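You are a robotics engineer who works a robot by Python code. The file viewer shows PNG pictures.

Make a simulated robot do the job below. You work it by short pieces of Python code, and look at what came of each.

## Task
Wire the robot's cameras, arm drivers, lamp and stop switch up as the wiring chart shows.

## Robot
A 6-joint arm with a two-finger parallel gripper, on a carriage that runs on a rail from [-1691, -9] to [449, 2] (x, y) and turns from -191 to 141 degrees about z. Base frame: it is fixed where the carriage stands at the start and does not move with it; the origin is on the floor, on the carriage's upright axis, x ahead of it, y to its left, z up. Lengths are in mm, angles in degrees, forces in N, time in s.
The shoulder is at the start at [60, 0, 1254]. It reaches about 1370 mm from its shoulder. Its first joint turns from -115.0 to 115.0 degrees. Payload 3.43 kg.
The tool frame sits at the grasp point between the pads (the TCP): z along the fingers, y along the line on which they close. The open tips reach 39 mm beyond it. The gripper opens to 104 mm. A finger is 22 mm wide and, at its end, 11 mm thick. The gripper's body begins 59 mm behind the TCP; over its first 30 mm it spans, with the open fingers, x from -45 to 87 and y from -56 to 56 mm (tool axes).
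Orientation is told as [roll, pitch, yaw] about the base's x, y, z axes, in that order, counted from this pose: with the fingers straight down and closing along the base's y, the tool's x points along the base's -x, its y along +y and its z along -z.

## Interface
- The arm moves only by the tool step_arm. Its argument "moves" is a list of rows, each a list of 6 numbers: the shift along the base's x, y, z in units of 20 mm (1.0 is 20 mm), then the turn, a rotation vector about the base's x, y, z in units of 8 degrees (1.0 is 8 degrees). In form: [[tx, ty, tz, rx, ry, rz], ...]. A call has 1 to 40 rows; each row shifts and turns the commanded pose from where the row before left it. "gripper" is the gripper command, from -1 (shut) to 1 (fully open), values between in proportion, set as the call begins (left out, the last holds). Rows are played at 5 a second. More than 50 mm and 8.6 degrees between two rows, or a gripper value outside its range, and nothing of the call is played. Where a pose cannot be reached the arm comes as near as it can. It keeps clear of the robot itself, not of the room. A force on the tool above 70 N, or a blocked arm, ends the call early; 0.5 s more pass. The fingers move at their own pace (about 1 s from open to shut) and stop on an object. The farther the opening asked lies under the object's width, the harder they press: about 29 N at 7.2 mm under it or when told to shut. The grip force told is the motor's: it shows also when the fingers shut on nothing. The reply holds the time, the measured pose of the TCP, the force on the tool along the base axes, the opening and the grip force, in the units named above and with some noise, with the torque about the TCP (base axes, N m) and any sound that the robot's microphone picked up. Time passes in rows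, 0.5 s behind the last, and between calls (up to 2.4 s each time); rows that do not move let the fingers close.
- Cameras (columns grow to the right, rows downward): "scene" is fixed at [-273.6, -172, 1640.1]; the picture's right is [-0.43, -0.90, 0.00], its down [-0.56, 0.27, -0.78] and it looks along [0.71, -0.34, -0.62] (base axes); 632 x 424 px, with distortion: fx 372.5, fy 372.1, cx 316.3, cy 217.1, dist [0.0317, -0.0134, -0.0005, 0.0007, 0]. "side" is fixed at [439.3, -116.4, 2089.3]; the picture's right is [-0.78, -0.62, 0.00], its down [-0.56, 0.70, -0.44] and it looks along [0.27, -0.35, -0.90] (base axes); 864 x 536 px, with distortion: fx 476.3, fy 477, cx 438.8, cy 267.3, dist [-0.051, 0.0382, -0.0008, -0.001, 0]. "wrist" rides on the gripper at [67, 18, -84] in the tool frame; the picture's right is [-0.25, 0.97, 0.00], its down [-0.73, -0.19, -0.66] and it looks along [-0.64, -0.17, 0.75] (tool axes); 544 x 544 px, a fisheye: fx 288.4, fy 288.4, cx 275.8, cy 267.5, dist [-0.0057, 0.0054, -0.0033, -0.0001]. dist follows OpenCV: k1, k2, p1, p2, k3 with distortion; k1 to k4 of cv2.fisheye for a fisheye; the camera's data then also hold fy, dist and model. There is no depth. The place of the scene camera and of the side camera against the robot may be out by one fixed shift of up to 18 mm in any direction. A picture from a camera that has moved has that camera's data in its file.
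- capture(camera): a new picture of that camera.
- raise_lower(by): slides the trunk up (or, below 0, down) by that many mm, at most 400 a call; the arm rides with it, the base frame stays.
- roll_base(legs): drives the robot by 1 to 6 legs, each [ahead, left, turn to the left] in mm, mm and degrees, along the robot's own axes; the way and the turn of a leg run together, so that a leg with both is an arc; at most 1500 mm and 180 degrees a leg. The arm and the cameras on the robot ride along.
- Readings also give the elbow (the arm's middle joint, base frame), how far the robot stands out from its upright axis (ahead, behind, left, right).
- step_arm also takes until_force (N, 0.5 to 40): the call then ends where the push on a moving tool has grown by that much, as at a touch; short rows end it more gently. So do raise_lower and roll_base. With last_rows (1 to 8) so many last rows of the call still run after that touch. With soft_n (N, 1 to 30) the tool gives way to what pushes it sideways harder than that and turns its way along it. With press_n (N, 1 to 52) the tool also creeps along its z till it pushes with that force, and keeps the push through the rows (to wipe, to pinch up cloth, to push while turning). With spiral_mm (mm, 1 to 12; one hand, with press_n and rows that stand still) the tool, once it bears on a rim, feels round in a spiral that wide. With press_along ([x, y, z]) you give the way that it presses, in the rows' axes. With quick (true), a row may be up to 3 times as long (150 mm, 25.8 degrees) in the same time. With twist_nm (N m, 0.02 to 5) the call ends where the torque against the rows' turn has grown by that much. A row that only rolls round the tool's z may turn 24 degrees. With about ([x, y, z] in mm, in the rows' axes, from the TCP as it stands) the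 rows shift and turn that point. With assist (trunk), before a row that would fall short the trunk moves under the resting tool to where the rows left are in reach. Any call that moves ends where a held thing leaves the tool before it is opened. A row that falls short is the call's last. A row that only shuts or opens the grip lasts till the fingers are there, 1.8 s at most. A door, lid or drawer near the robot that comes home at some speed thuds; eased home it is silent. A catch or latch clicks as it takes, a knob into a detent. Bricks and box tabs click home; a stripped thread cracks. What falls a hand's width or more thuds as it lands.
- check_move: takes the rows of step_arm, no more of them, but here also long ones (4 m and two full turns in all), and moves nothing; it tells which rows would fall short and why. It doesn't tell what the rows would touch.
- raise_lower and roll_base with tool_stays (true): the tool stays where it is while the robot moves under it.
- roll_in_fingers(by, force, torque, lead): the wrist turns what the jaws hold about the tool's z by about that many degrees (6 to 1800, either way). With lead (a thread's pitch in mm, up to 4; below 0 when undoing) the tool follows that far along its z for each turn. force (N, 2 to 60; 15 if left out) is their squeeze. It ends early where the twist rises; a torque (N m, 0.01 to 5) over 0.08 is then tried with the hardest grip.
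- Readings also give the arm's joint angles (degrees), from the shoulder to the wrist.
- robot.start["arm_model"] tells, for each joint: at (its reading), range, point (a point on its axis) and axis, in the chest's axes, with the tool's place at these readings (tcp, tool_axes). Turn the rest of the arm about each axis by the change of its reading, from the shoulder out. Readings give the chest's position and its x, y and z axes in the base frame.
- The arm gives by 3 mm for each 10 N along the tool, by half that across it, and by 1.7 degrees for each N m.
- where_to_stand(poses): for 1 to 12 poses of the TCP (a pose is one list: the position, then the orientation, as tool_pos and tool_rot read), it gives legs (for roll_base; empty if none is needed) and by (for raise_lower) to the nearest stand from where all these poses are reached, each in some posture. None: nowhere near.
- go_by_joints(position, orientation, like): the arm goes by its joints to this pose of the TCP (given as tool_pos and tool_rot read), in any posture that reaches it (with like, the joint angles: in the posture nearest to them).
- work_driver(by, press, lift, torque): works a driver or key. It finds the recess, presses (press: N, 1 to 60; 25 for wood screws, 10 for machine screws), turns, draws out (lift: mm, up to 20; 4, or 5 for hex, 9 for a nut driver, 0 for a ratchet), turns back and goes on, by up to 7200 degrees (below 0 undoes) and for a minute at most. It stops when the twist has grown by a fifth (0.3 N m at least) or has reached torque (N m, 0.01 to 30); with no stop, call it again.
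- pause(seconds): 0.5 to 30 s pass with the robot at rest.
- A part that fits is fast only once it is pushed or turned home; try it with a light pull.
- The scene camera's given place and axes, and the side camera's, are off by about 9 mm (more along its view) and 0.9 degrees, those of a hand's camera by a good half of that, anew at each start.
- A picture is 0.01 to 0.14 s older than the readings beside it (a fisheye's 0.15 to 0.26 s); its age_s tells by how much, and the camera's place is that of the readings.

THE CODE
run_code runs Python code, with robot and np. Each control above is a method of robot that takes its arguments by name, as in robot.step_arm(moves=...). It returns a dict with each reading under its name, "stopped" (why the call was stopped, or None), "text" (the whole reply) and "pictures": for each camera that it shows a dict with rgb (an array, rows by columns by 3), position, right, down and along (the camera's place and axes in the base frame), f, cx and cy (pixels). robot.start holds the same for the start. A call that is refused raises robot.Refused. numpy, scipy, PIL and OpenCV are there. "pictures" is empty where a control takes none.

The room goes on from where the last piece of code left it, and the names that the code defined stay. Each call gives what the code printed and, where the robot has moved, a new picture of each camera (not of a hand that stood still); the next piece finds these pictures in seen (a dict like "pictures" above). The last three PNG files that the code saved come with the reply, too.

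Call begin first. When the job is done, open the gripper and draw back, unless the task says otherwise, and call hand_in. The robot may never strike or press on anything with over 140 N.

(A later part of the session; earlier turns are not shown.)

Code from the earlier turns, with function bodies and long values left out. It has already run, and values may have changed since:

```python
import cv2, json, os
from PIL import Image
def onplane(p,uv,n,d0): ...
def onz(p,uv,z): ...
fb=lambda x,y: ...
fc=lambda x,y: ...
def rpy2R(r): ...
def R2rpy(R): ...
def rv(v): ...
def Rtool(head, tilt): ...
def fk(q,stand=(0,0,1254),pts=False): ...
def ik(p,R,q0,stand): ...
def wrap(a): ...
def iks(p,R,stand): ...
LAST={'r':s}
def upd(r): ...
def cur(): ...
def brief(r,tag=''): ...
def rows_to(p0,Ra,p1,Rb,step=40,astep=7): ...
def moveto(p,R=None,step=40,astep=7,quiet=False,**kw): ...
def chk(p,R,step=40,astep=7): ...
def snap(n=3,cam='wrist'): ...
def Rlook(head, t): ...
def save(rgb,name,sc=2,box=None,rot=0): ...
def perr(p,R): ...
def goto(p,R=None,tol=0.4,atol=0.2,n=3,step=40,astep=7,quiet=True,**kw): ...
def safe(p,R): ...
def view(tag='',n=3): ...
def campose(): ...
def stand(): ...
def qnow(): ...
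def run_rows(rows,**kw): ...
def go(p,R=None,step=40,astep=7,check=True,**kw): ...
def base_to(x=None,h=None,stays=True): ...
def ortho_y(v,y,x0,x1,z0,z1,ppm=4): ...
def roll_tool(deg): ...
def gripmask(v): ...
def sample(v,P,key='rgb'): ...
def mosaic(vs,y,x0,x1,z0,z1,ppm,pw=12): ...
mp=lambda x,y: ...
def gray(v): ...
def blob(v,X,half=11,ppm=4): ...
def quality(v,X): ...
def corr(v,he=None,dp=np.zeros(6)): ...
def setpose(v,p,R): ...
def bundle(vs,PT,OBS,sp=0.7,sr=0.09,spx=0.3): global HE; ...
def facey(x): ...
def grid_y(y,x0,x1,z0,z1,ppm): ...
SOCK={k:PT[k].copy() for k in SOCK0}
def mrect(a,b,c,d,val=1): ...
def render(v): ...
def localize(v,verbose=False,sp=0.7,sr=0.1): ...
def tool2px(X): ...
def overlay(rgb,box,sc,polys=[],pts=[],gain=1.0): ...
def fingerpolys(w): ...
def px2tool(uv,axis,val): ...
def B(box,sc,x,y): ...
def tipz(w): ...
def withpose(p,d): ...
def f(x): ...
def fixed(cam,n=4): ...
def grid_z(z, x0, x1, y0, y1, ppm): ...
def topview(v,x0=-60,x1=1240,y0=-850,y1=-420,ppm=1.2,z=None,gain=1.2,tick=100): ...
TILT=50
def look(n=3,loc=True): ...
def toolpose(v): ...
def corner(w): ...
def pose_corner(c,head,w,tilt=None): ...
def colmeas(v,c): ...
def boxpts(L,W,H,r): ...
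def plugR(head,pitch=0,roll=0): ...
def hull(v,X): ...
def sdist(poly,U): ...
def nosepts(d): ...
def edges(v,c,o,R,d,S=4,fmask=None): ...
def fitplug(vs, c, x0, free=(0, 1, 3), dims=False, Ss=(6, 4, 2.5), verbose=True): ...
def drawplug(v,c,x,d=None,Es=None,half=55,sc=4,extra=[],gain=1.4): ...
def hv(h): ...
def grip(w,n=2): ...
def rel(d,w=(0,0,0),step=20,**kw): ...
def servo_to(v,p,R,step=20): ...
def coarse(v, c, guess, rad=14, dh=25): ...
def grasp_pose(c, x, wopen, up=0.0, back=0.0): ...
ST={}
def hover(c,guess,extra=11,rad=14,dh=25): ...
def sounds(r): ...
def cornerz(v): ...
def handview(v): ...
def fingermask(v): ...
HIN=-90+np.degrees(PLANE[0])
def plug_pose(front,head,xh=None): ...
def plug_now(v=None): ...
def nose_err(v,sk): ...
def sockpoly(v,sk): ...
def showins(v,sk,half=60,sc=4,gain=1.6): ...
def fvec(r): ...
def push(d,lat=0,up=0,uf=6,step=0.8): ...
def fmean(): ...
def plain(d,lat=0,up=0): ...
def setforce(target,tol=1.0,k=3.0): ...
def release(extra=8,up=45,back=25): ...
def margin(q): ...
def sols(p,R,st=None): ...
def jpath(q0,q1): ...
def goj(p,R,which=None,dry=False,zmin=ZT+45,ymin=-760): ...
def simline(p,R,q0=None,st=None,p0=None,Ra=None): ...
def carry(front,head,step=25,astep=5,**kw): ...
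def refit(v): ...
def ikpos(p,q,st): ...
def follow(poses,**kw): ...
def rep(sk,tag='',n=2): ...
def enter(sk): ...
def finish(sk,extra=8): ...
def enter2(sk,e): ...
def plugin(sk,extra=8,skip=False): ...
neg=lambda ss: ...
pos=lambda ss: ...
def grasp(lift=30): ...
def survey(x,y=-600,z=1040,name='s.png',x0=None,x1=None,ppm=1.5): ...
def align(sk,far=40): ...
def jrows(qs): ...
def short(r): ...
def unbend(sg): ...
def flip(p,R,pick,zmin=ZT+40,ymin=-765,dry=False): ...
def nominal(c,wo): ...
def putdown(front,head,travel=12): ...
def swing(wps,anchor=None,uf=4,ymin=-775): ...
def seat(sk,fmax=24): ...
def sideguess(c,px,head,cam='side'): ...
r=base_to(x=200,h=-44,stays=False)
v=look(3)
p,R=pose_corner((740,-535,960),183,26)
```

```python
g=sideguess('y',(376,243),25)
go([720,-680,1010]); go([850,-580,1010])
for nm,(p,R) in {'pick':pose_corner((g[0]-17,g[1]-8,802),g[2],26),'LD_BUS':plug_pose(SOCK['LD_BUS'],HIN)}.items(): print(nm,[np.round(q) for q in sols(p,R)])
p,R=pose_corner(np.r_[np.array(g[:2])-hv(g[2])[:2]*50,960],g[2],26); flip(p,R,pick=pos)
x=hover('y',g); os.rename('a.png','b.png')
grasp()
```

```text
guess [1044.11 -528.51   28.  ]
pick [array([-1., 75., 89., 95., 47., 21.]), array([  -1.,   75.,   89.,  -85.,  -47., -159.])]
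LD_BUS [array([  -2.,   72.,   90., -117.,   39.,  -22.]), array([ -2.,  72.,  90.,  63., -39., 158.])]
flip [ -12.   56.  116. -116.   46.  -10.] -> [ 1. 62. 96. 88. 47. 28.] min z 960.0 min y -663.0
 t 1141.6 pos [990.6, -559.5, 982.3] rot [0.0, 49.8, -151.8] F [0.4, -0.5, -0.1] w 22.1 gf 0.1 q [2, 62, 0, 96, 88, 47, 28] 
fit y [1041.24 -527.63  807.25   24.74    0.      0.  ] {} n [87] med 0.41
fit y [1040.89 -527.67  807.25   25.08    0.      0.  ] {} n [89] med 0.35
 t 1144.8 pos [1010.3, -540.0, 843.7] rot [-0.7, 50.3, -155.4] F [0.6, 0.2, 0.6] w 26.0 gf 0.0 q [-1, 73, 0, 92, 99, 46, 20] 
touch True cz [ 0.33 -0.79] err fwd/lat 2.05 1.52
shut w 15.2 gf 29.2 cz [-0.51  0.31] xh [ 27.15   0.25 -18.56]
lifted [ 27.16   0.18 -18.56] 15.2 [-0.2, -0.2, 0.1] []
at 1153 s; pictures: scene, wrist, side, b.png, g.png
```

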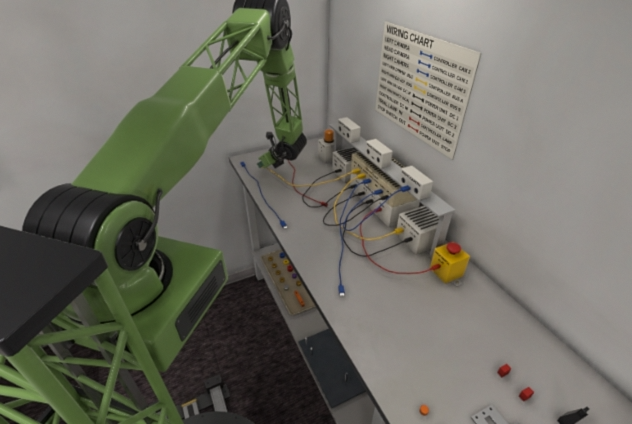

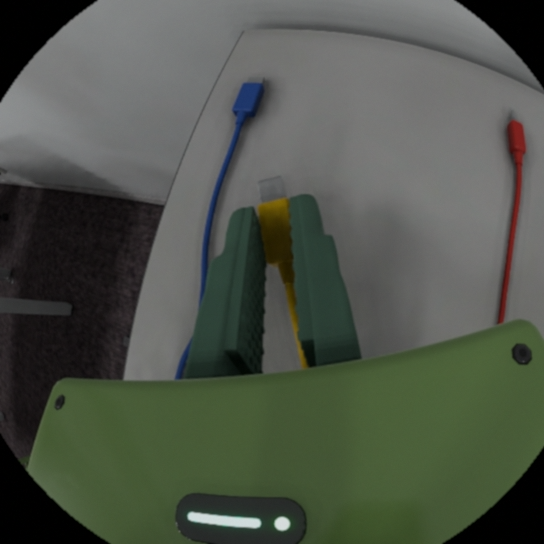

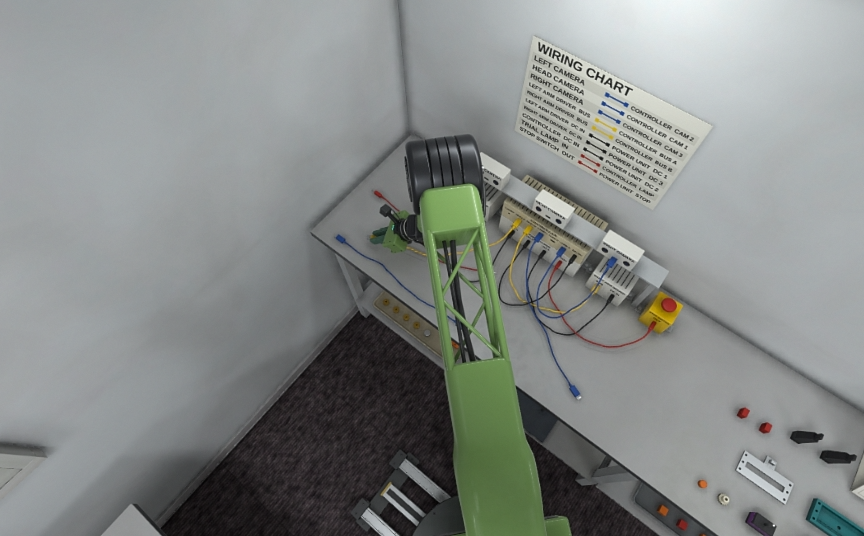

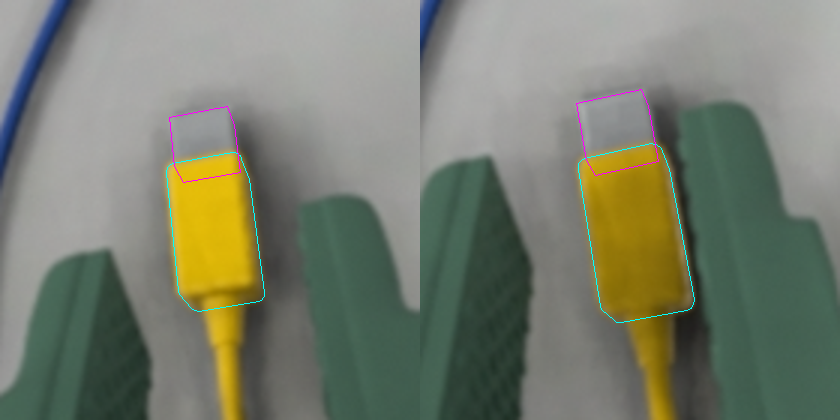

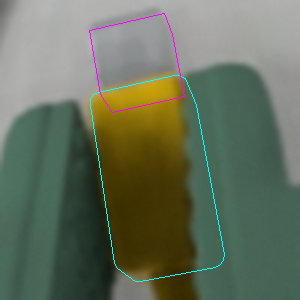

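```python
swing([((1005,-590,900),8)],'BUS_A')
p,R=plug_pose((915,-710,900),-88); flip(p,R,pick=neg)
align('LD_BUS'); plugin('LD_BUS',extra=8)
```

```text
[1005 -590  900] 8 q [  2.  66.  99. 114.  42.  17.] F [-0.2, -0.2, -0.8]
flip [  2.  66.  99. 114.  42.  17.] -> [ -8.  66.  98.  65. -42. 162.] min z 890.0 min y -740.0
unbend t 1161.1 pos [912.1, -670.8, 918.3] rot [11.1, 20.0, 144.2] F [0.1, 0.3, -0.4] w 15.2 gf 28.5 q [-2, 63, 0, 96, 90, -9, 85] 
 t 1163.8 pos [915.6, -681.7, 921.4] rot [0.0, 50.0, 91.9] F [0.4, 0.6, -0.3] w 15.2 gf 29.6 q [-8, 66, 0, 98, 66, -42, 161] 
in hand [-0.18 -0.26] w 15.2
aligned 51 [-3.71 -0.34 -0.17] [ 0.04  0.03 -0.07] [-0.8  0.6 -0.4]
near e [-2.9   0.05 -0.2 ] F [ 0.2 -0.2  0. ] n 45 
near e [-0.79  0.09 -1.19] F [ 0.1 -0.2  0.6] n 46 stop
near e [-0.79  0.09 -1.19] F [-0.2  0.   0. ] n 47 stop
near e [-0.83  0.08 -1.13] F [-1.1 -0.1  4.1] n 47 stop
near e [-0.45  0.09 -0.95] F [-0.8 -0.6  0.6] n 46 stop
near e [ 0.22 -0.47 -0.84] F [-2.3  1.  -0.5] n 49 
enter e [ 1.97 -0.27 -0.75] F [-4.5  1.2 -2.3] n 47 
seat e [ 4.6  -0.21 -0.79] F [-5.  -0.3 -1.1] n 42 
seat e [ 5.49 -0.24 -0.76] F [-9.   1.8  0.5] n 41 
seat e [ 6.37 -0.28 -0.75] F [-11.9   1.9   0.1] n 40 
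seat e [ 8.69 -0.28 -0.71] F [-10.    1.6  -0.4] n 41 
seat e [10.63 -0.22 -0.64] F [-10.8   1.   -2.9] n 41  heard: snap
seat e [10.9  -0.26 -0.7 ] F [-12.5   1.3   0.1] n 37 
seat e [10.97 -0.27 -0.73] F [-17.8   1.7  -0.3] n 37 
body gap 0.03 ['heard: snap']
pull e [10.89 -0.25 -0.65] F [ 3.  -0.6  1.2] n 41 
open 23.0 [ 0.2  0.1 -0.4] []
[-0.6  0.4  0. ] []
LD_BUS left with gap 0.81 lat -0.36 head 0.1
at 1203 s; pictures: scene, wrist, side, a.png
```

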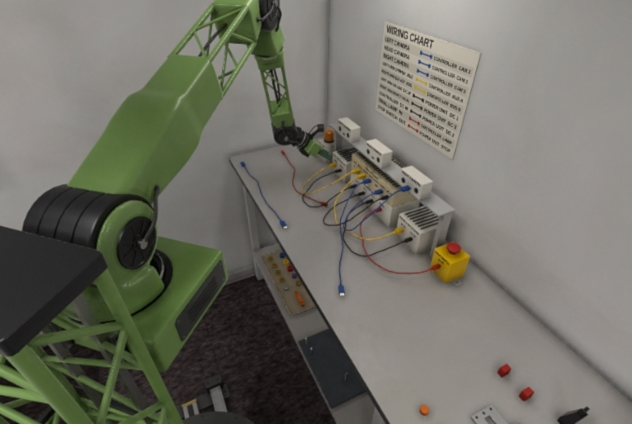

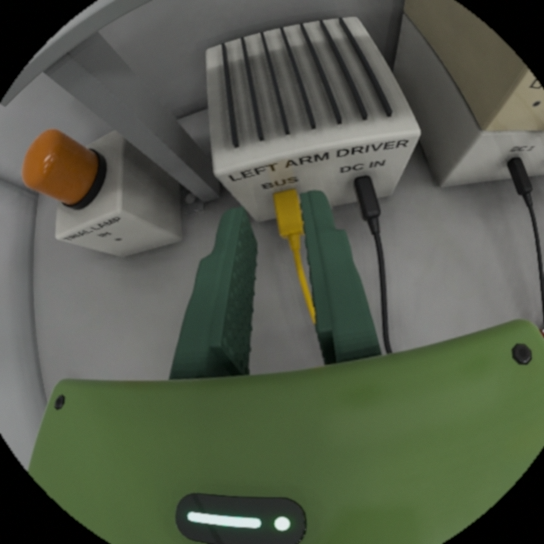

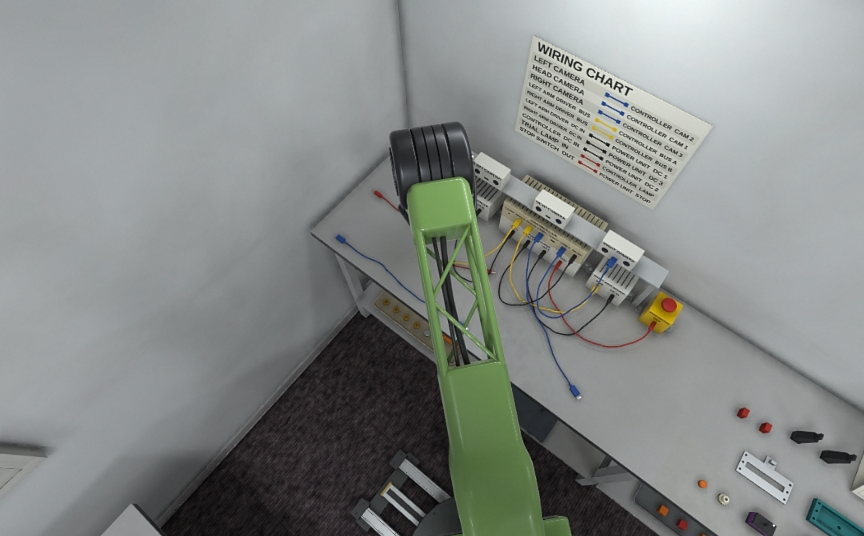

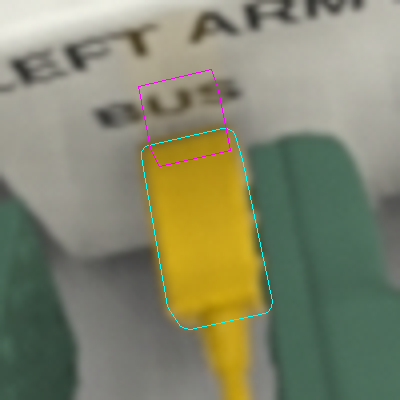

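```python
go([900,-670,960]); 
p,R=pose_corner((1100,-670,940),0,22); flip(p,R,pick=pos)
x=hover('r',(1156,-674,-3)); os.rename('a.png','b.png')
grasp()
ims=[]
for front,head in [((1168,-680,880),0),((1168,-690,1000),0),((1160,-690,1100),0)]:
    carry(front,head,step=12,until_force=3); brief(LAST['r']); sc=fixed('scene',3); ims.append(overlay(sc['rgb'],(260,120,370,240),4.5,gain=1.2))
Image.fromarray(np.hstack(ims)).save('c.png')
```

```text
flip [ -8.  63. 102.  68. -42. 161.] -> [ -1.  67.  83. 108.  33.  38.] min z 934.0 min y -730.0
unbend t 1207.8 pos [1022.1, -626.5, 964.2] rot [-12.9, 24.9, 133.3] F [-0.9, 0.5, -0.1] w 23.0 gf 0.1 q [-4, 62, 0, 92, 87, 10, 100] 
 t 1210.1 pos [1090.9, -669.5, 962.6] rot [0.2, 50.2, -179.6] F [-0.2, 0.4, 0.2] w 23.0 gf 0.1 q [0, 68, 0, 83, 108, 33, 38] 
fit r [1158.59 -671.8   806.4    -1.23    0.      0.  ] {} n [66] med 0.16
fit r [1159.27 -671.93  806.4    -2.3     0.      0.  ] {} n [64] med 0.3
 t 1213.2 pos [1129.3, -671.4, 839.9] rot [0.1, 50.3, 178.6] F [0.2, 0.3, 0.6] w 21.6 gf 0.0 q [-2, 78, 0, 72, 112, 32, 37] 
touch True cz [-0.21  0.34] err fwd/lat 2.2 -1.16
shut w 11.9 gf 29.4 cz [-0.75 -0.74] xh [ 28.24   0.85 -18.77]
lifted [ 28.26   0.66 -18.77] 11.9 [0.8, -0.4, 0.3] []
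 t 1224.3 pos [1139.0, -680.6, 900.8] rot [-0.2, 49.7, 179.9] F [-0.5, 0.5, 0.1] w 11.9 gf 28.6 q [-2, 74, 0, 72, 103, 31, 45] 
 t 1229.4 pos [1140.7, -691.2, 1018.2] rot [0.1, 50.2, 180.0] F [-0.3, 0.0, -0.2] w 11.9 gf 29.3 q [-2, 67, 0, 74, 95, 31, 55] 
 t 1233.9 pos [1133.1, -687.5, 1117.9] rot [0.2, 50.3, -180.0] F [-0.4, 0.4, 0.1] w 11.9 gf 28.7 q [-2, 60, 0, 77, 88, 31, 63]
at 1234 s; pictures: scene, wrist, side, b.png, g.png, c.png
```

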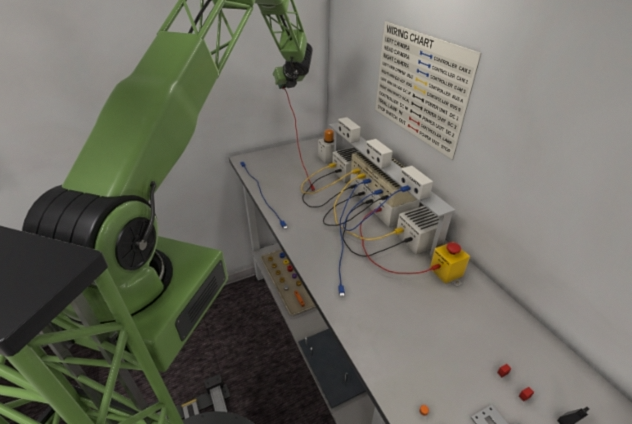

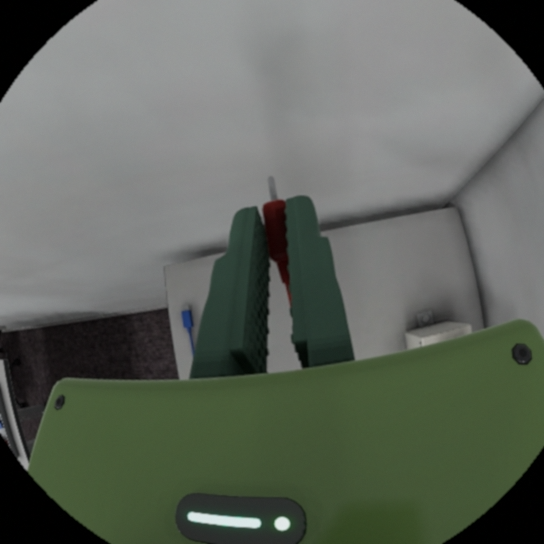

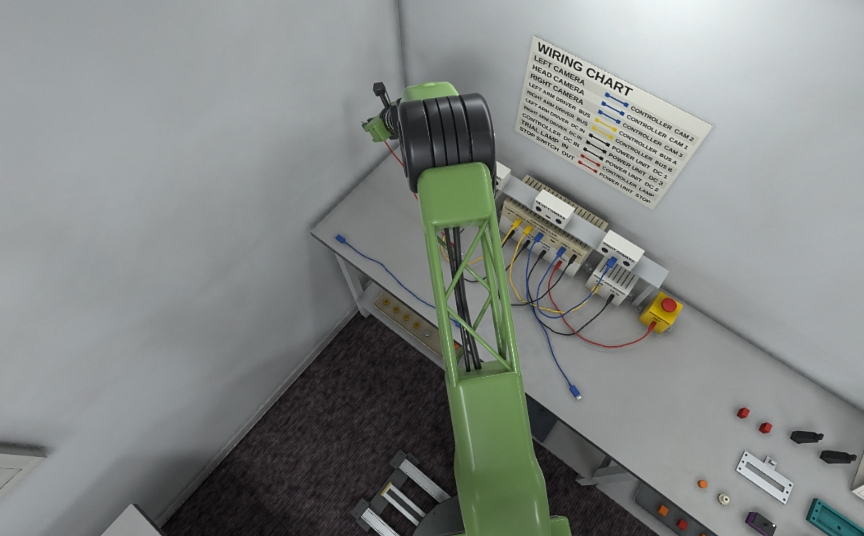

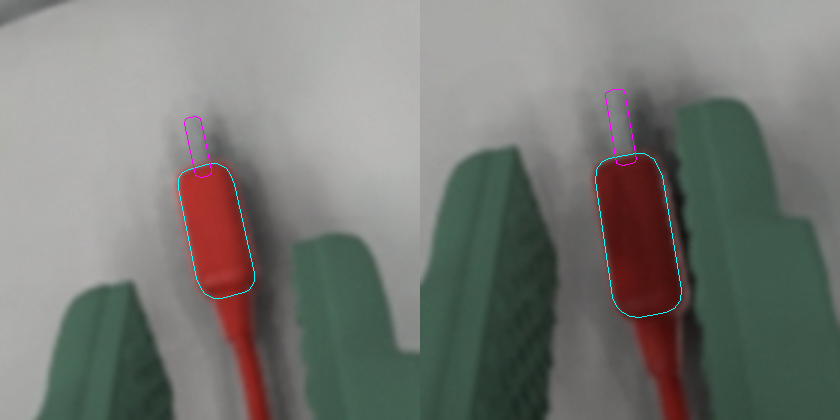

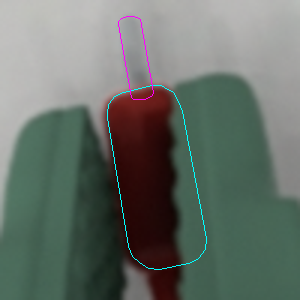

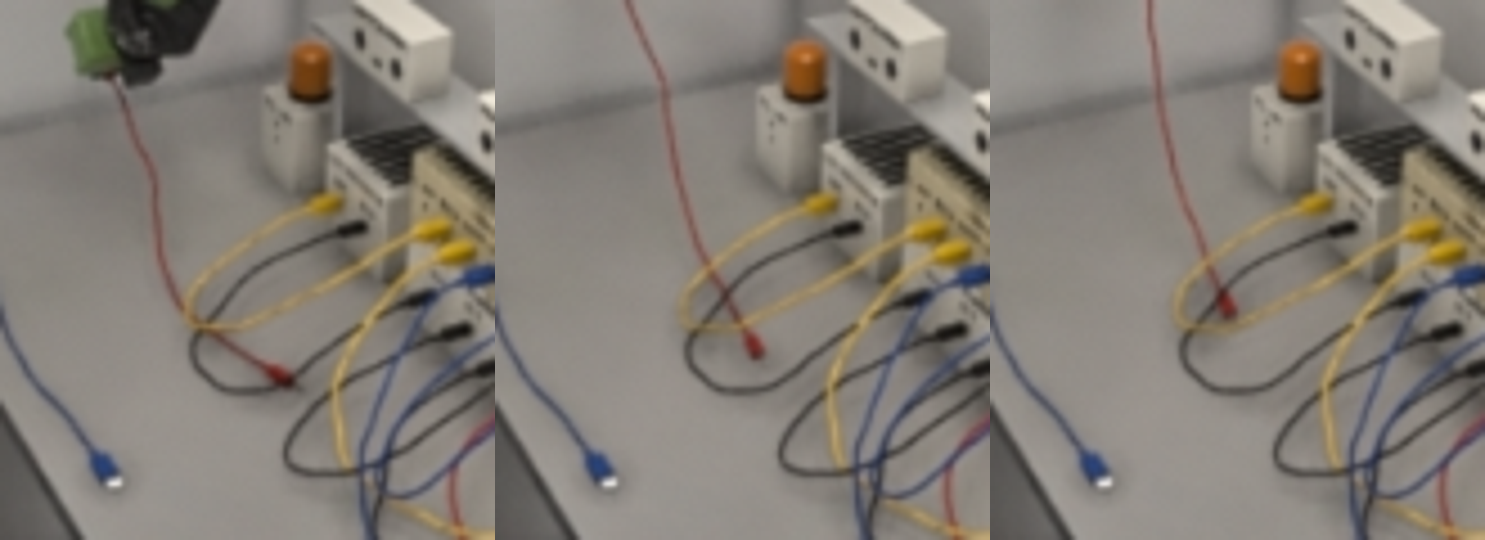

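```python
ims=[]
for front,head in [((1165,-685,1160),0),((1150,-670,1215),0),((1110,-620,1290),0)]:
    carry(front,head,step=10,until_force=3); brief(LAST['r']); sc=fixed('scene',3); ims.append(overlay(sc['rgb'],(260,120,370,240),4.5,gain=1.2))
Image.fromarray(np.hstack(ims)).save('c.png')
```

```text
t 1236.7 pos [1133.6, -685.1, 1179.1] rot [-0.2, 49.7, 179.7] F [-0.3, -0.2, 0.4] w 11.9 gf 28.7 q [-2, 56, 0, 76, 80, 31, 71] 
 t 1239.6 pos [1122.2, -672.1, 1233.1] rot [-0.3, 49.7, 179.7] F [0.9, 0.0, 0.2] w 11.9 gf 28.8 q [-2, 52, 0, 79, 77, 31, 75] 
 t 1244.4 pos [1082.3, -619.0, 1310.5] rot [0.3, 50.3, -179.5] F [0.1, 0.0, -0.4] w 11.9 gf 28.4 q [-3, 44, 0, 88, 80, 31, 72]
at 1245 s; pictures: scene, wrist, side, c.png
```

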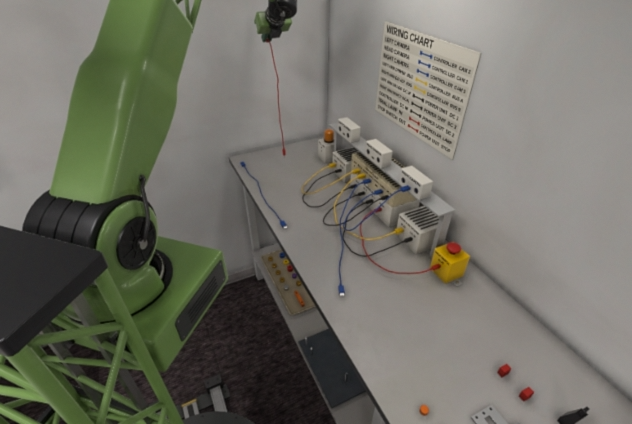

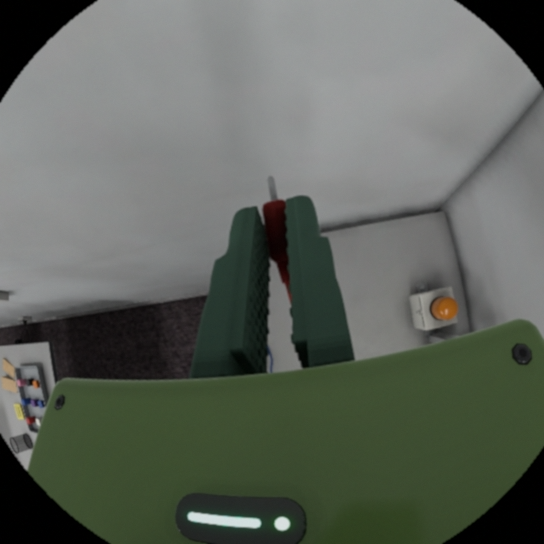

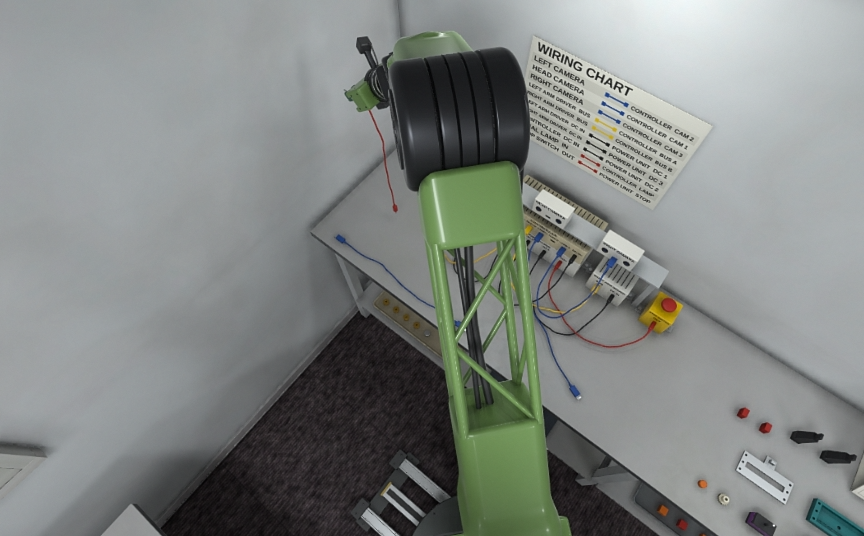

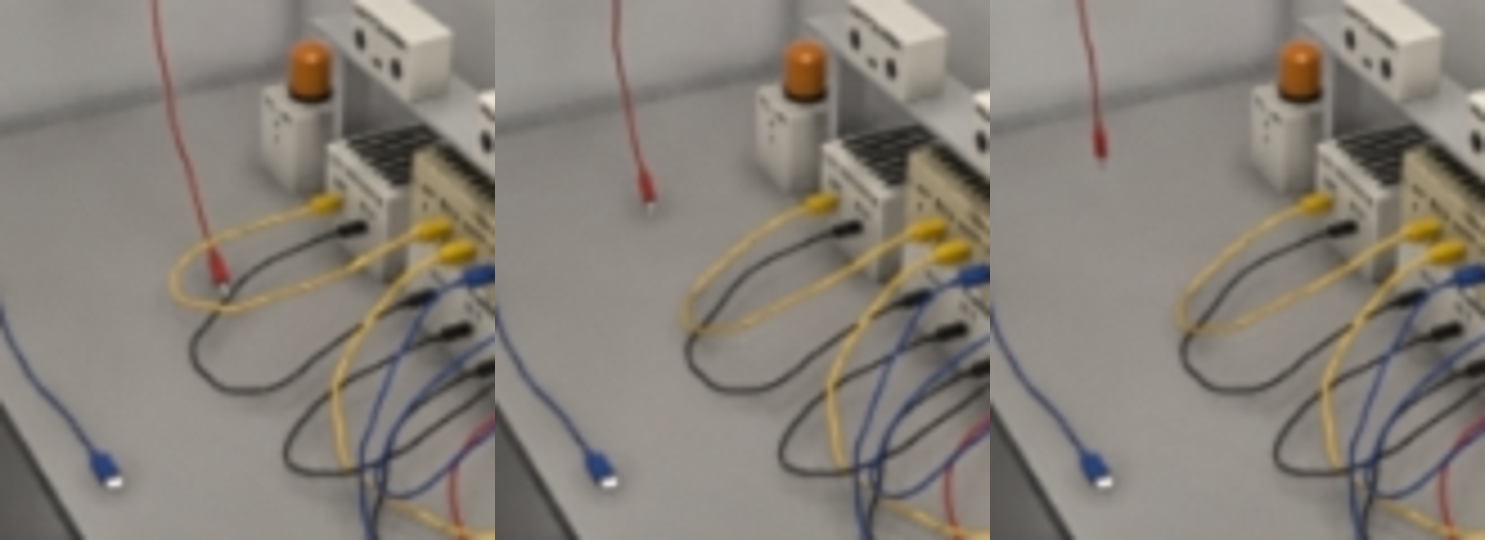

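```python
carry((1020,-540,1290),0,step=12); carry((735,-532,1290),0,step=10); r=upd(robot.pause(seconds=3)); brief(r)
for front in [(738,-532,1240),(780,-532,1210),(860,-533,1175),(935,-537,1120),(1000,-545,1045),(1045,-565,965),(1050,-620,920)]:
    carry(front,0,step=10)
brief(LAST['r']); print(sounds(LAST['r']))
p,R=plug_pose((1019,-710,890),-88); flip(p,R,pick=neg)
align('LAMP_IN'); print(ST['v']['sd']); Image.fromarray(showins(ST['v'],'LAMP_IN',sc=4,half=70)).save('b.png')
```

```text
t 1258.6 pos [706.1, -532.1, 1306.8] rot [-0.1, 50.0, 179.6] F [-1.2, 0.8, 0.3] w 11.9 gf 29.0 q [16, 27, 0, 130, 100, 42, 30] 
 t 1274.2 pos [1022.9, -620.6, 940.0] rot [0.1, 50.3, -180.1] F [-0.1, 0.6, 0.1] w 11.9 gf 29.6 q [0, 66, 0, 95, 121, 38, 21] 
[]
flip [  0.  66.  95. 121.  38.  21.] -> [-11.  70.  85.  80. -40. 147.] min z 885.0 min y -739.0
unbend t 1277.1 pos [980.3, -678.9, 923.1] rot [9.1, 23.6, 141.9] F [0.1, -1.0, -0.4] w 11.9 gf 29.0 q [-4, 64, 0, 89, 105, -9, 74] 
 t 1279.5 pos [1018.7, -681.8, 911.0] rot [-0.2, 49.8, 91.7] F [0.0, 0.3, 0.5] w 11.9 gf 29.3 q [-12, 70, 0, 85, 80, -40, 147] 
in hand [-0.15 -0.16] w 11.9
aligned 27 [-4.67 -0.05 -0.01] [-0.11 -0.25  0.13] [-0.2 -0.2  0.3]
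[0.15 0.17 0.14]
at 1285 s; pictures: scene, wrist, side, b.png
```

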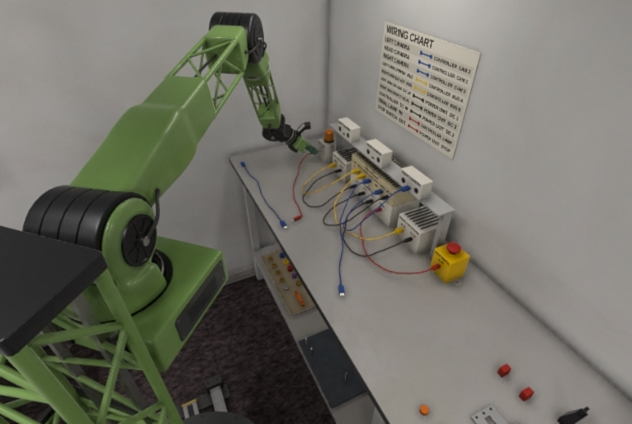

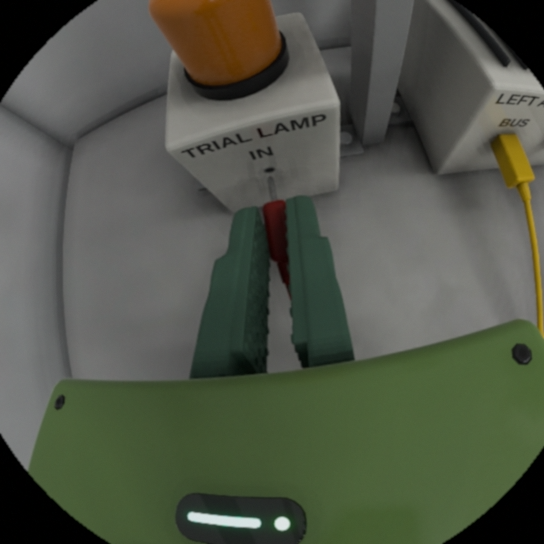

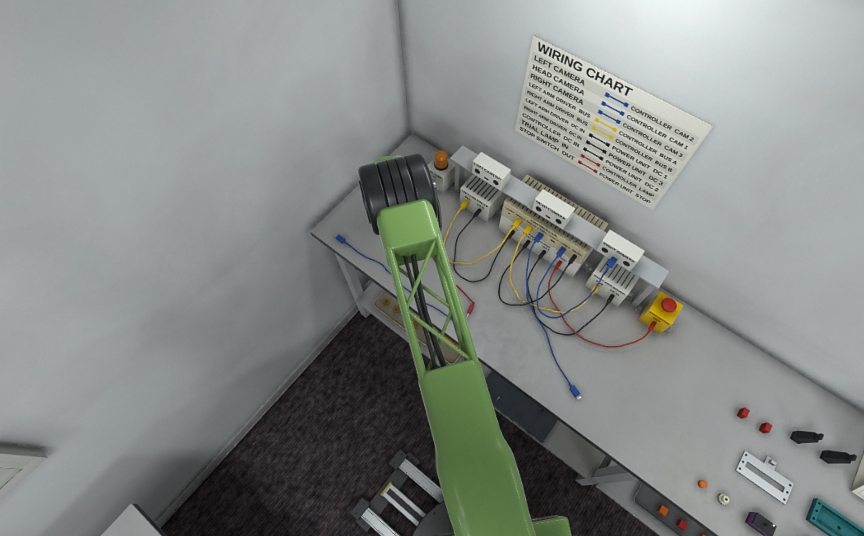

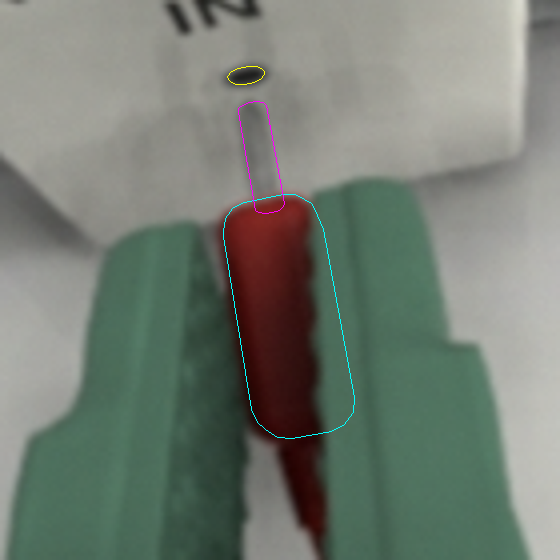

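```python
plugin('LAMP_IN')
go([1000,-680,960]); sv=fixed('side',3); sc=fixed('scene',3)
Image.fromarray(np.hstack([topview(sv,560,860,-680,-430,2.5,tick=50),topview(sc,560,860,-680,-430,2.5,tick=50)])).save('c.png')
```

```text
near e [-1.69 -0.73  0.18] F [ 0.4 -0.6  0.1] n 29 
near e [-1.34  0.2   0.19] F [0.9 0.7 0. ] n 24 
enter e [ 2.78 -0.22 -0.28] F [-2.3 -1.   0.4] n 22 
seat e [ 4.95 -0.22 -0.26] F [-1.8  0.1 -0.1] n 23 
seat e [ 6.95 -0.23 -0.18] F [-4.5  1.7 -0.6] n 23 
seat e [ 8.61 -0.14 -0.12] F [-9.2 -1.3 -1.4] n 19 
seat e [11.49 -0.15 -0.22] F [-7.7 -0.3 -1. ] n 21 
seat e [13.21 -0.13 -0.22] F [-8.7  0.2 -0.9] n 18  heard: snap
seat e [13.23 -0.14 -0.16] F [-12.4   0.2  -1.3] n 17 
body gap -0.23 ['heard: snap']
pull e [13.24 -0.15 -0.15] F [4.2 2.8 0.2] n 18 
open 20.0 [-0.2  0.1 -0.5] []
[ 0.5 -0.3  0.9] []
LAMP_IN left with gap 0.58 lat -0.31 head -1.0
at 1313 s; pictures: scene, wrist, side, a.png, c.png
```

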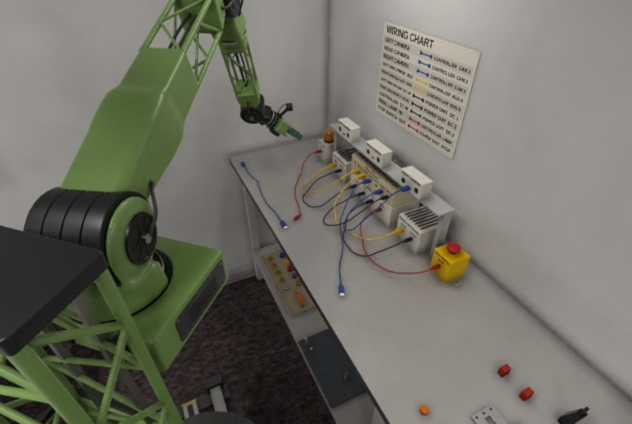

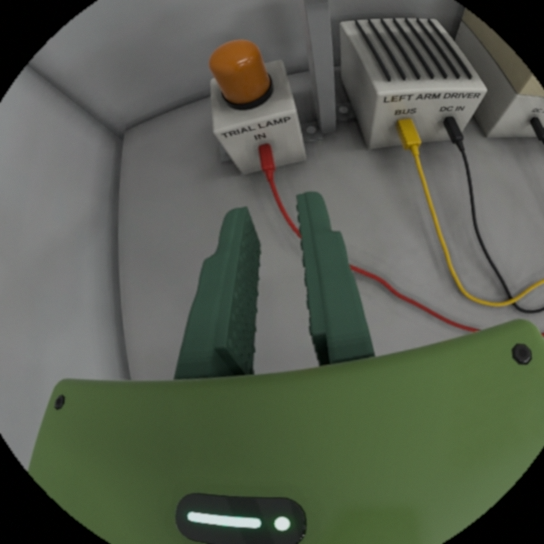

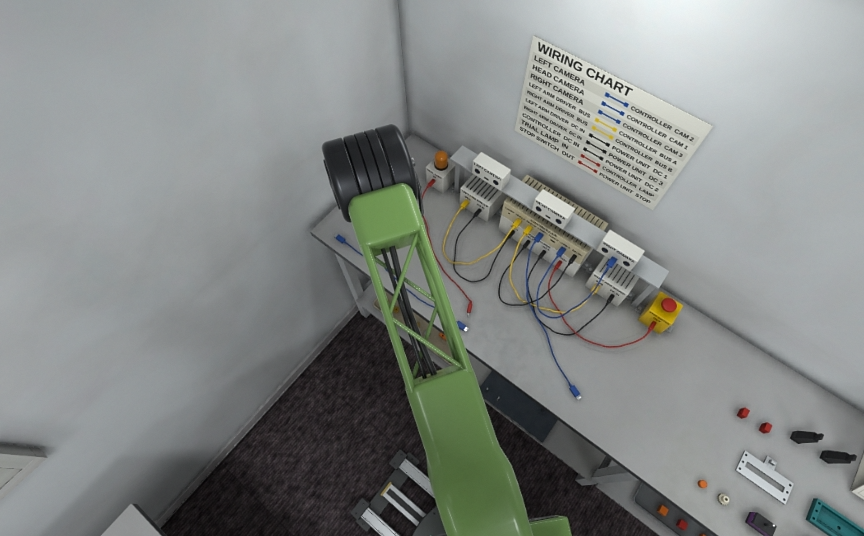

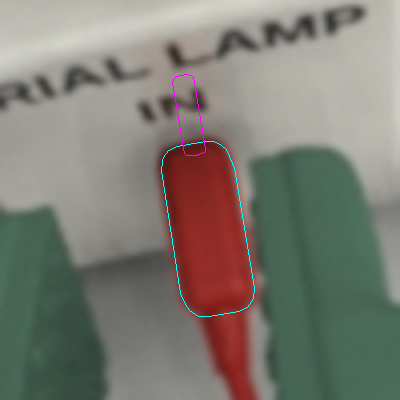

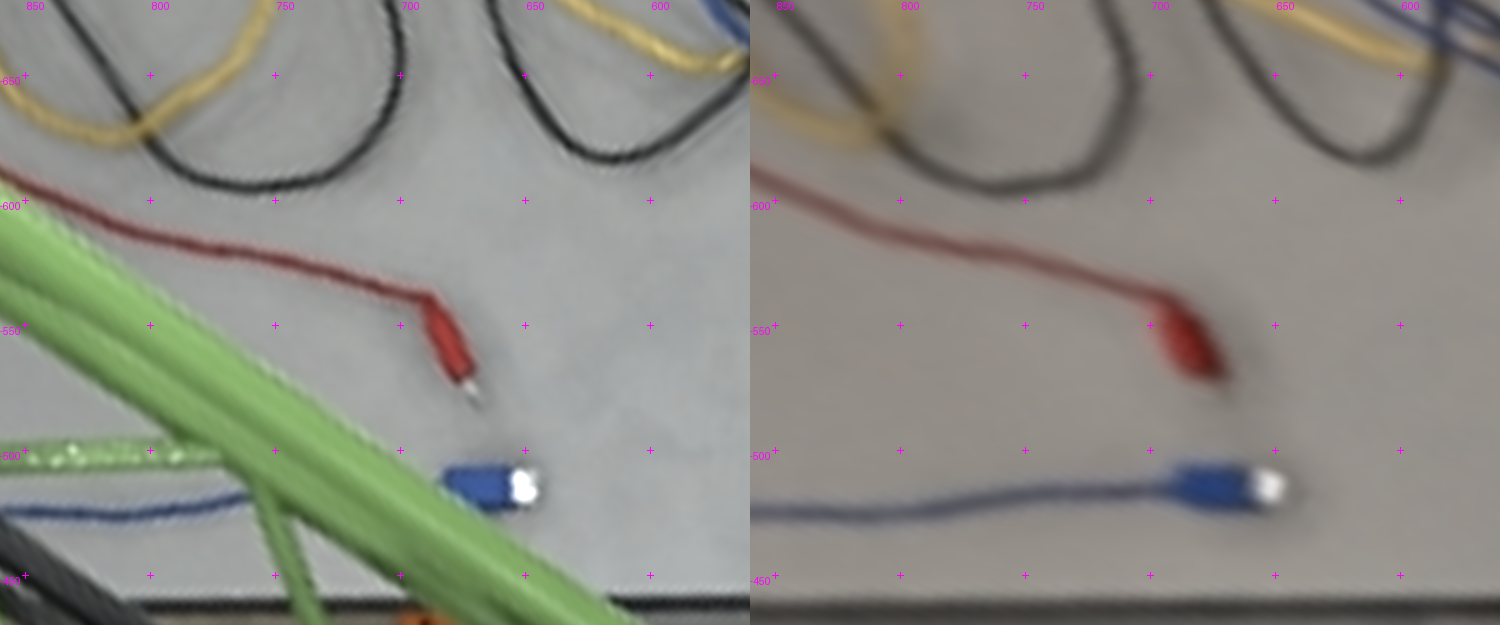

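```python
go([900,-580,1010])
p,R=pose_corner((760,-540,970),170,22); flip(p,R,pick=pos)
vs=[]
for c,h in [((730,-545,850),175),((705,-580,865),140),((690,-575,865),118)]:
    p,R=pose_corner(c,h,22); go(p,R,until_force=4); vs.append(look(3)); brief(LAST['r'])
x=coarse(vs[-1],'r',(674,-528,115)); print(x)
x,_,_=fitplug(vs,'r',x,free=(0,1,2,3,4,5))
Image.fromarray(np.hstack([drawplug(v,'r',x,half=55,sc=4) for v in vs])).save('c.png')
```

```text
flip [-13.  57. 110.  70. -45. 165.] -> [ -6.  63.  93. -22.  72. -12.] min z 960.0 min y -639.0
unbend t 1319.0 pos [846.0, -518.3, 996.7] rot [0.7, 9.8, 179.2] F [-0.4, 0.2, -0.3] w 20.0 gf 0.0 q [-3, 52, 0, 113, 40, 9, 101] 
 t 1325.5 pos [769.7, -542.1, 992.0] rot [-0.3, 49.9, -10.1] F [-0.7, -0.1, 0.0] w 20.0 gf 0.1 q [-6, 63, 0, 93, -22, 72, -11] 
 t 1331.3 pos [741.6, -544.6, 872.5] rot [0.4, 50.0, -4.7] F [-0.6, 0.7, -0.4] w 20.0 gf 0.1 q [-5, 71, 0, 93, -28, 64, -10] 
 t 1334.5 pos [715.1, -589.2, 891.8] rot [-0.2, 49.9, -39.9] F [0.4, -0.1, 0.5] w 20.0 gf 0.1 q [4, 71, 0, 87, -6, 72, -3] 
 t 1336.4 pos [693.4, -584.7, 887.5] rot [-0.3, 50.1, -62.4] F [-0.2, 0.2, -0.5] w 20.0 gf 0.1 q [9, 70, 0, 90, 8, 70, 4] 
[ 673.46 -527.65  806.4   114.      0.      0.  ]
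fit r [ 672.45 -528.45  802.43  121.16  -14.51   25.24] {} n [60, 41, 33] med 0.6
at 1336 s; pictures: scene, wrist, side, c.png
```

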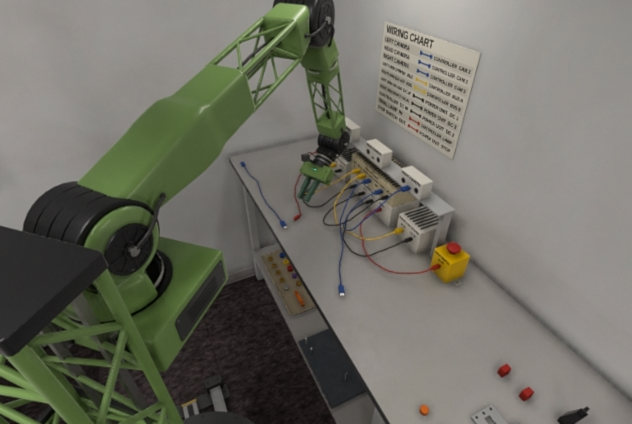

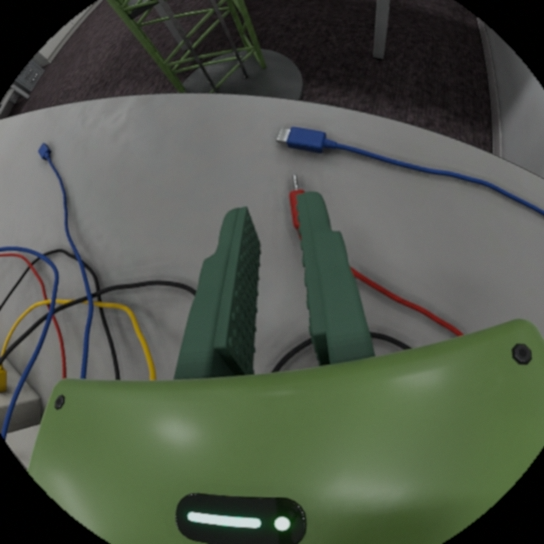

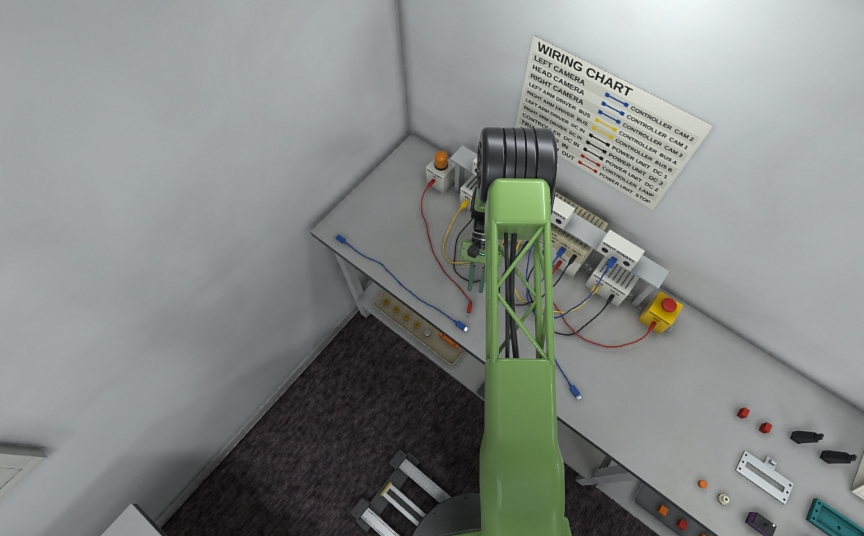

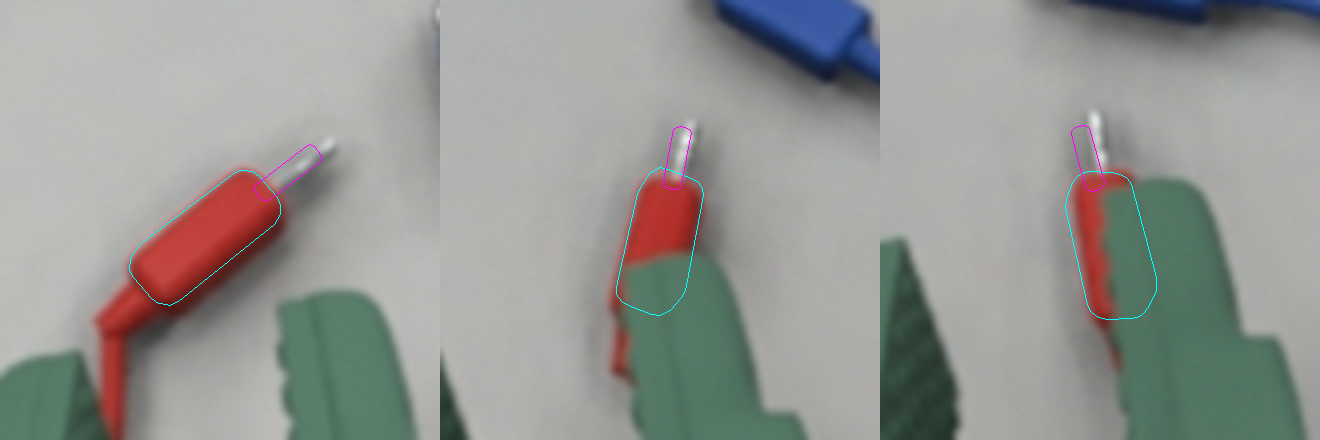

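```python
print([(v['nloc'],v.get('dp')) for v in vs])
grip(50,2); vs2=[vs[0]]
for c,h in [((700,-577,855),118),((715,-545,855),135),((690,-560,840),116)]:
    p,R=pose_corner(c,h,50); go(p,R,until_force=4); vs2.append(look(3,False))
x=coarse(vs2[1],'r',(674,-528,115)); print(x)
x6,_,_=fitplug(vs2,'r',x,free=(0,1,2,3,4,5))
for v in vs2: fitplug([v],'r',x)
Image.fromarray(np.hstack([drawplug(v,'r',x6,half=45,sc=4) for v in vs2])).save('c.png')
```

```text
[(0, None), (0, None), (0, None)]
[ 672.83 -528.45  806.4   117.      0.      0.  ]
fit r [ 673.22 -527.86  803.77  116.78   -4.61   13.05] {} n [62, 56, 58, 62] med 0.32
fit r [ 673.03 -527.77  806.4   113.67    0.      0.  ] {} n [45] med 0.34
fit r [ 673.38 -529.08  806.4   115.2     0.      0.  ] {} n [57] med 0.06
fit r [ 674.42 -527.95  806.4   115.18    0.      0.  ] {} n [61] med 0.36
fit r [ 674.38 -528.52  806.4   115.31    0.      0.  ] {} n [65] med 0.06
at 1344 s; pictures: scene, wrist, side, c.png
```

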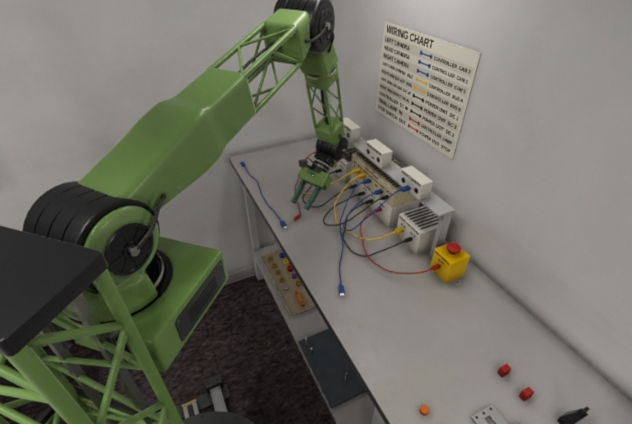

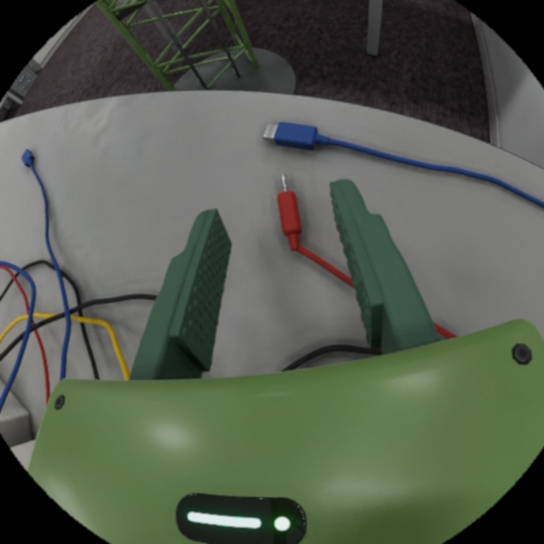

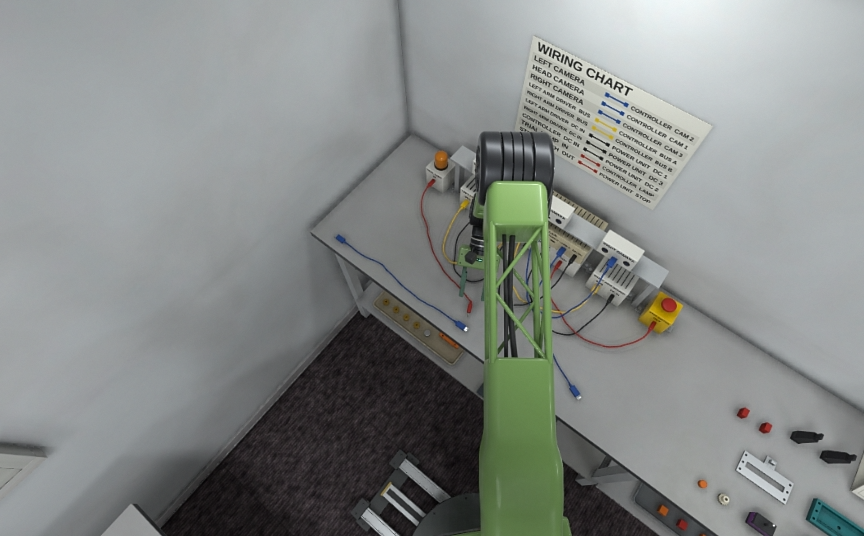

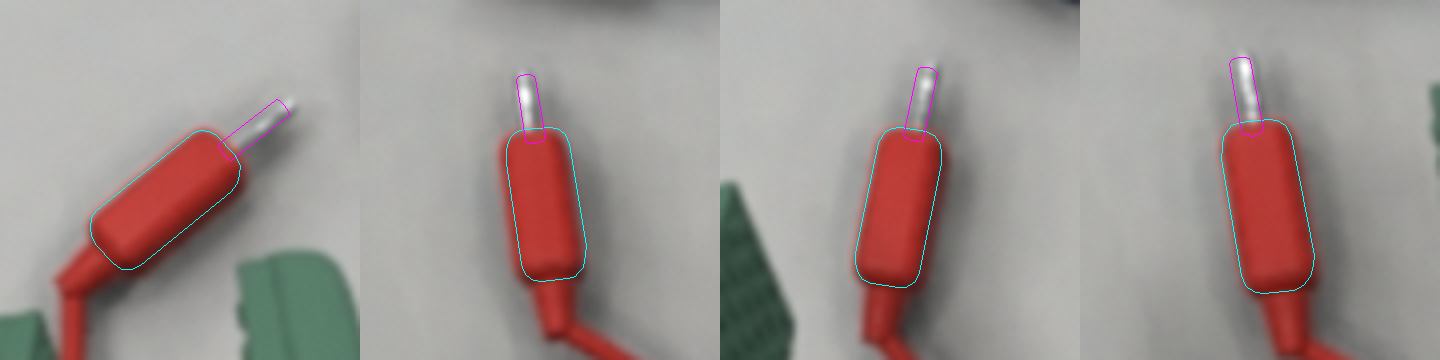

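```python
x=hover('r',(674,-528.3,115.2)); os.rename('a.png','b.png')
grasp()
swing([((715,-550,900),160),((740,-640,950),220),((745,-720,940),268)],'LAMP_IN')
align('C_LAMP'); Image.fromarray(showins(ST['v'],'C_LAMP',sc=4,half=60)).save('b.png')
```

```text
fit r [ 674.36 -528.86  806.4   115.15    0.      0.  ] {} n [67] med 0.11
fit r [ 675.13 -528.35  806.4   115.21    0.      0.  ] {} n [75] med 0.12
 t 1346.7 pos [687.7, -556.9, 841.4] rot [0.3, 50.1, -65.0] F [0.4, 0.8, 0.3] w 22.0 gf 0.1 q [9, 73, 0, 92, 11, 65, 3] 
touch True cz [0.23 0.97] err fwd/lat 0.08 0.44
shut w 11.9 gf 29.1 cz [0.24 0.89] xh [ 27.16   0.6  -19.1 ]
lifted [ 27.14   0.54 -19.1 ] 11.9 [-0.3, -0.4, 0.2] []
[ 715 -550  900] 160 q [ -2.  68.  91. -17.  70.  -8.] F [-0.6, -0.4, -1.0]
[ 740 -640  950] 220 q [ -7.  62. 103. -65.  55. -19.] F [-0.4, 0.3, -0.2]
[ 745 -720  940] 268 q [   1.   61.  115. -129.   47.   -4.] F [-0.8, 0.1, -0.2]
in hand [-0.09 -0.2 ] w 11.9
aligned 48 [-3.22 -0.15 -0.5 ] [-0.   -0.24  0.09] [1.  0.2 0. ]
at 1371 s; pictures: scene, wrist, side, g.png, b.png
```

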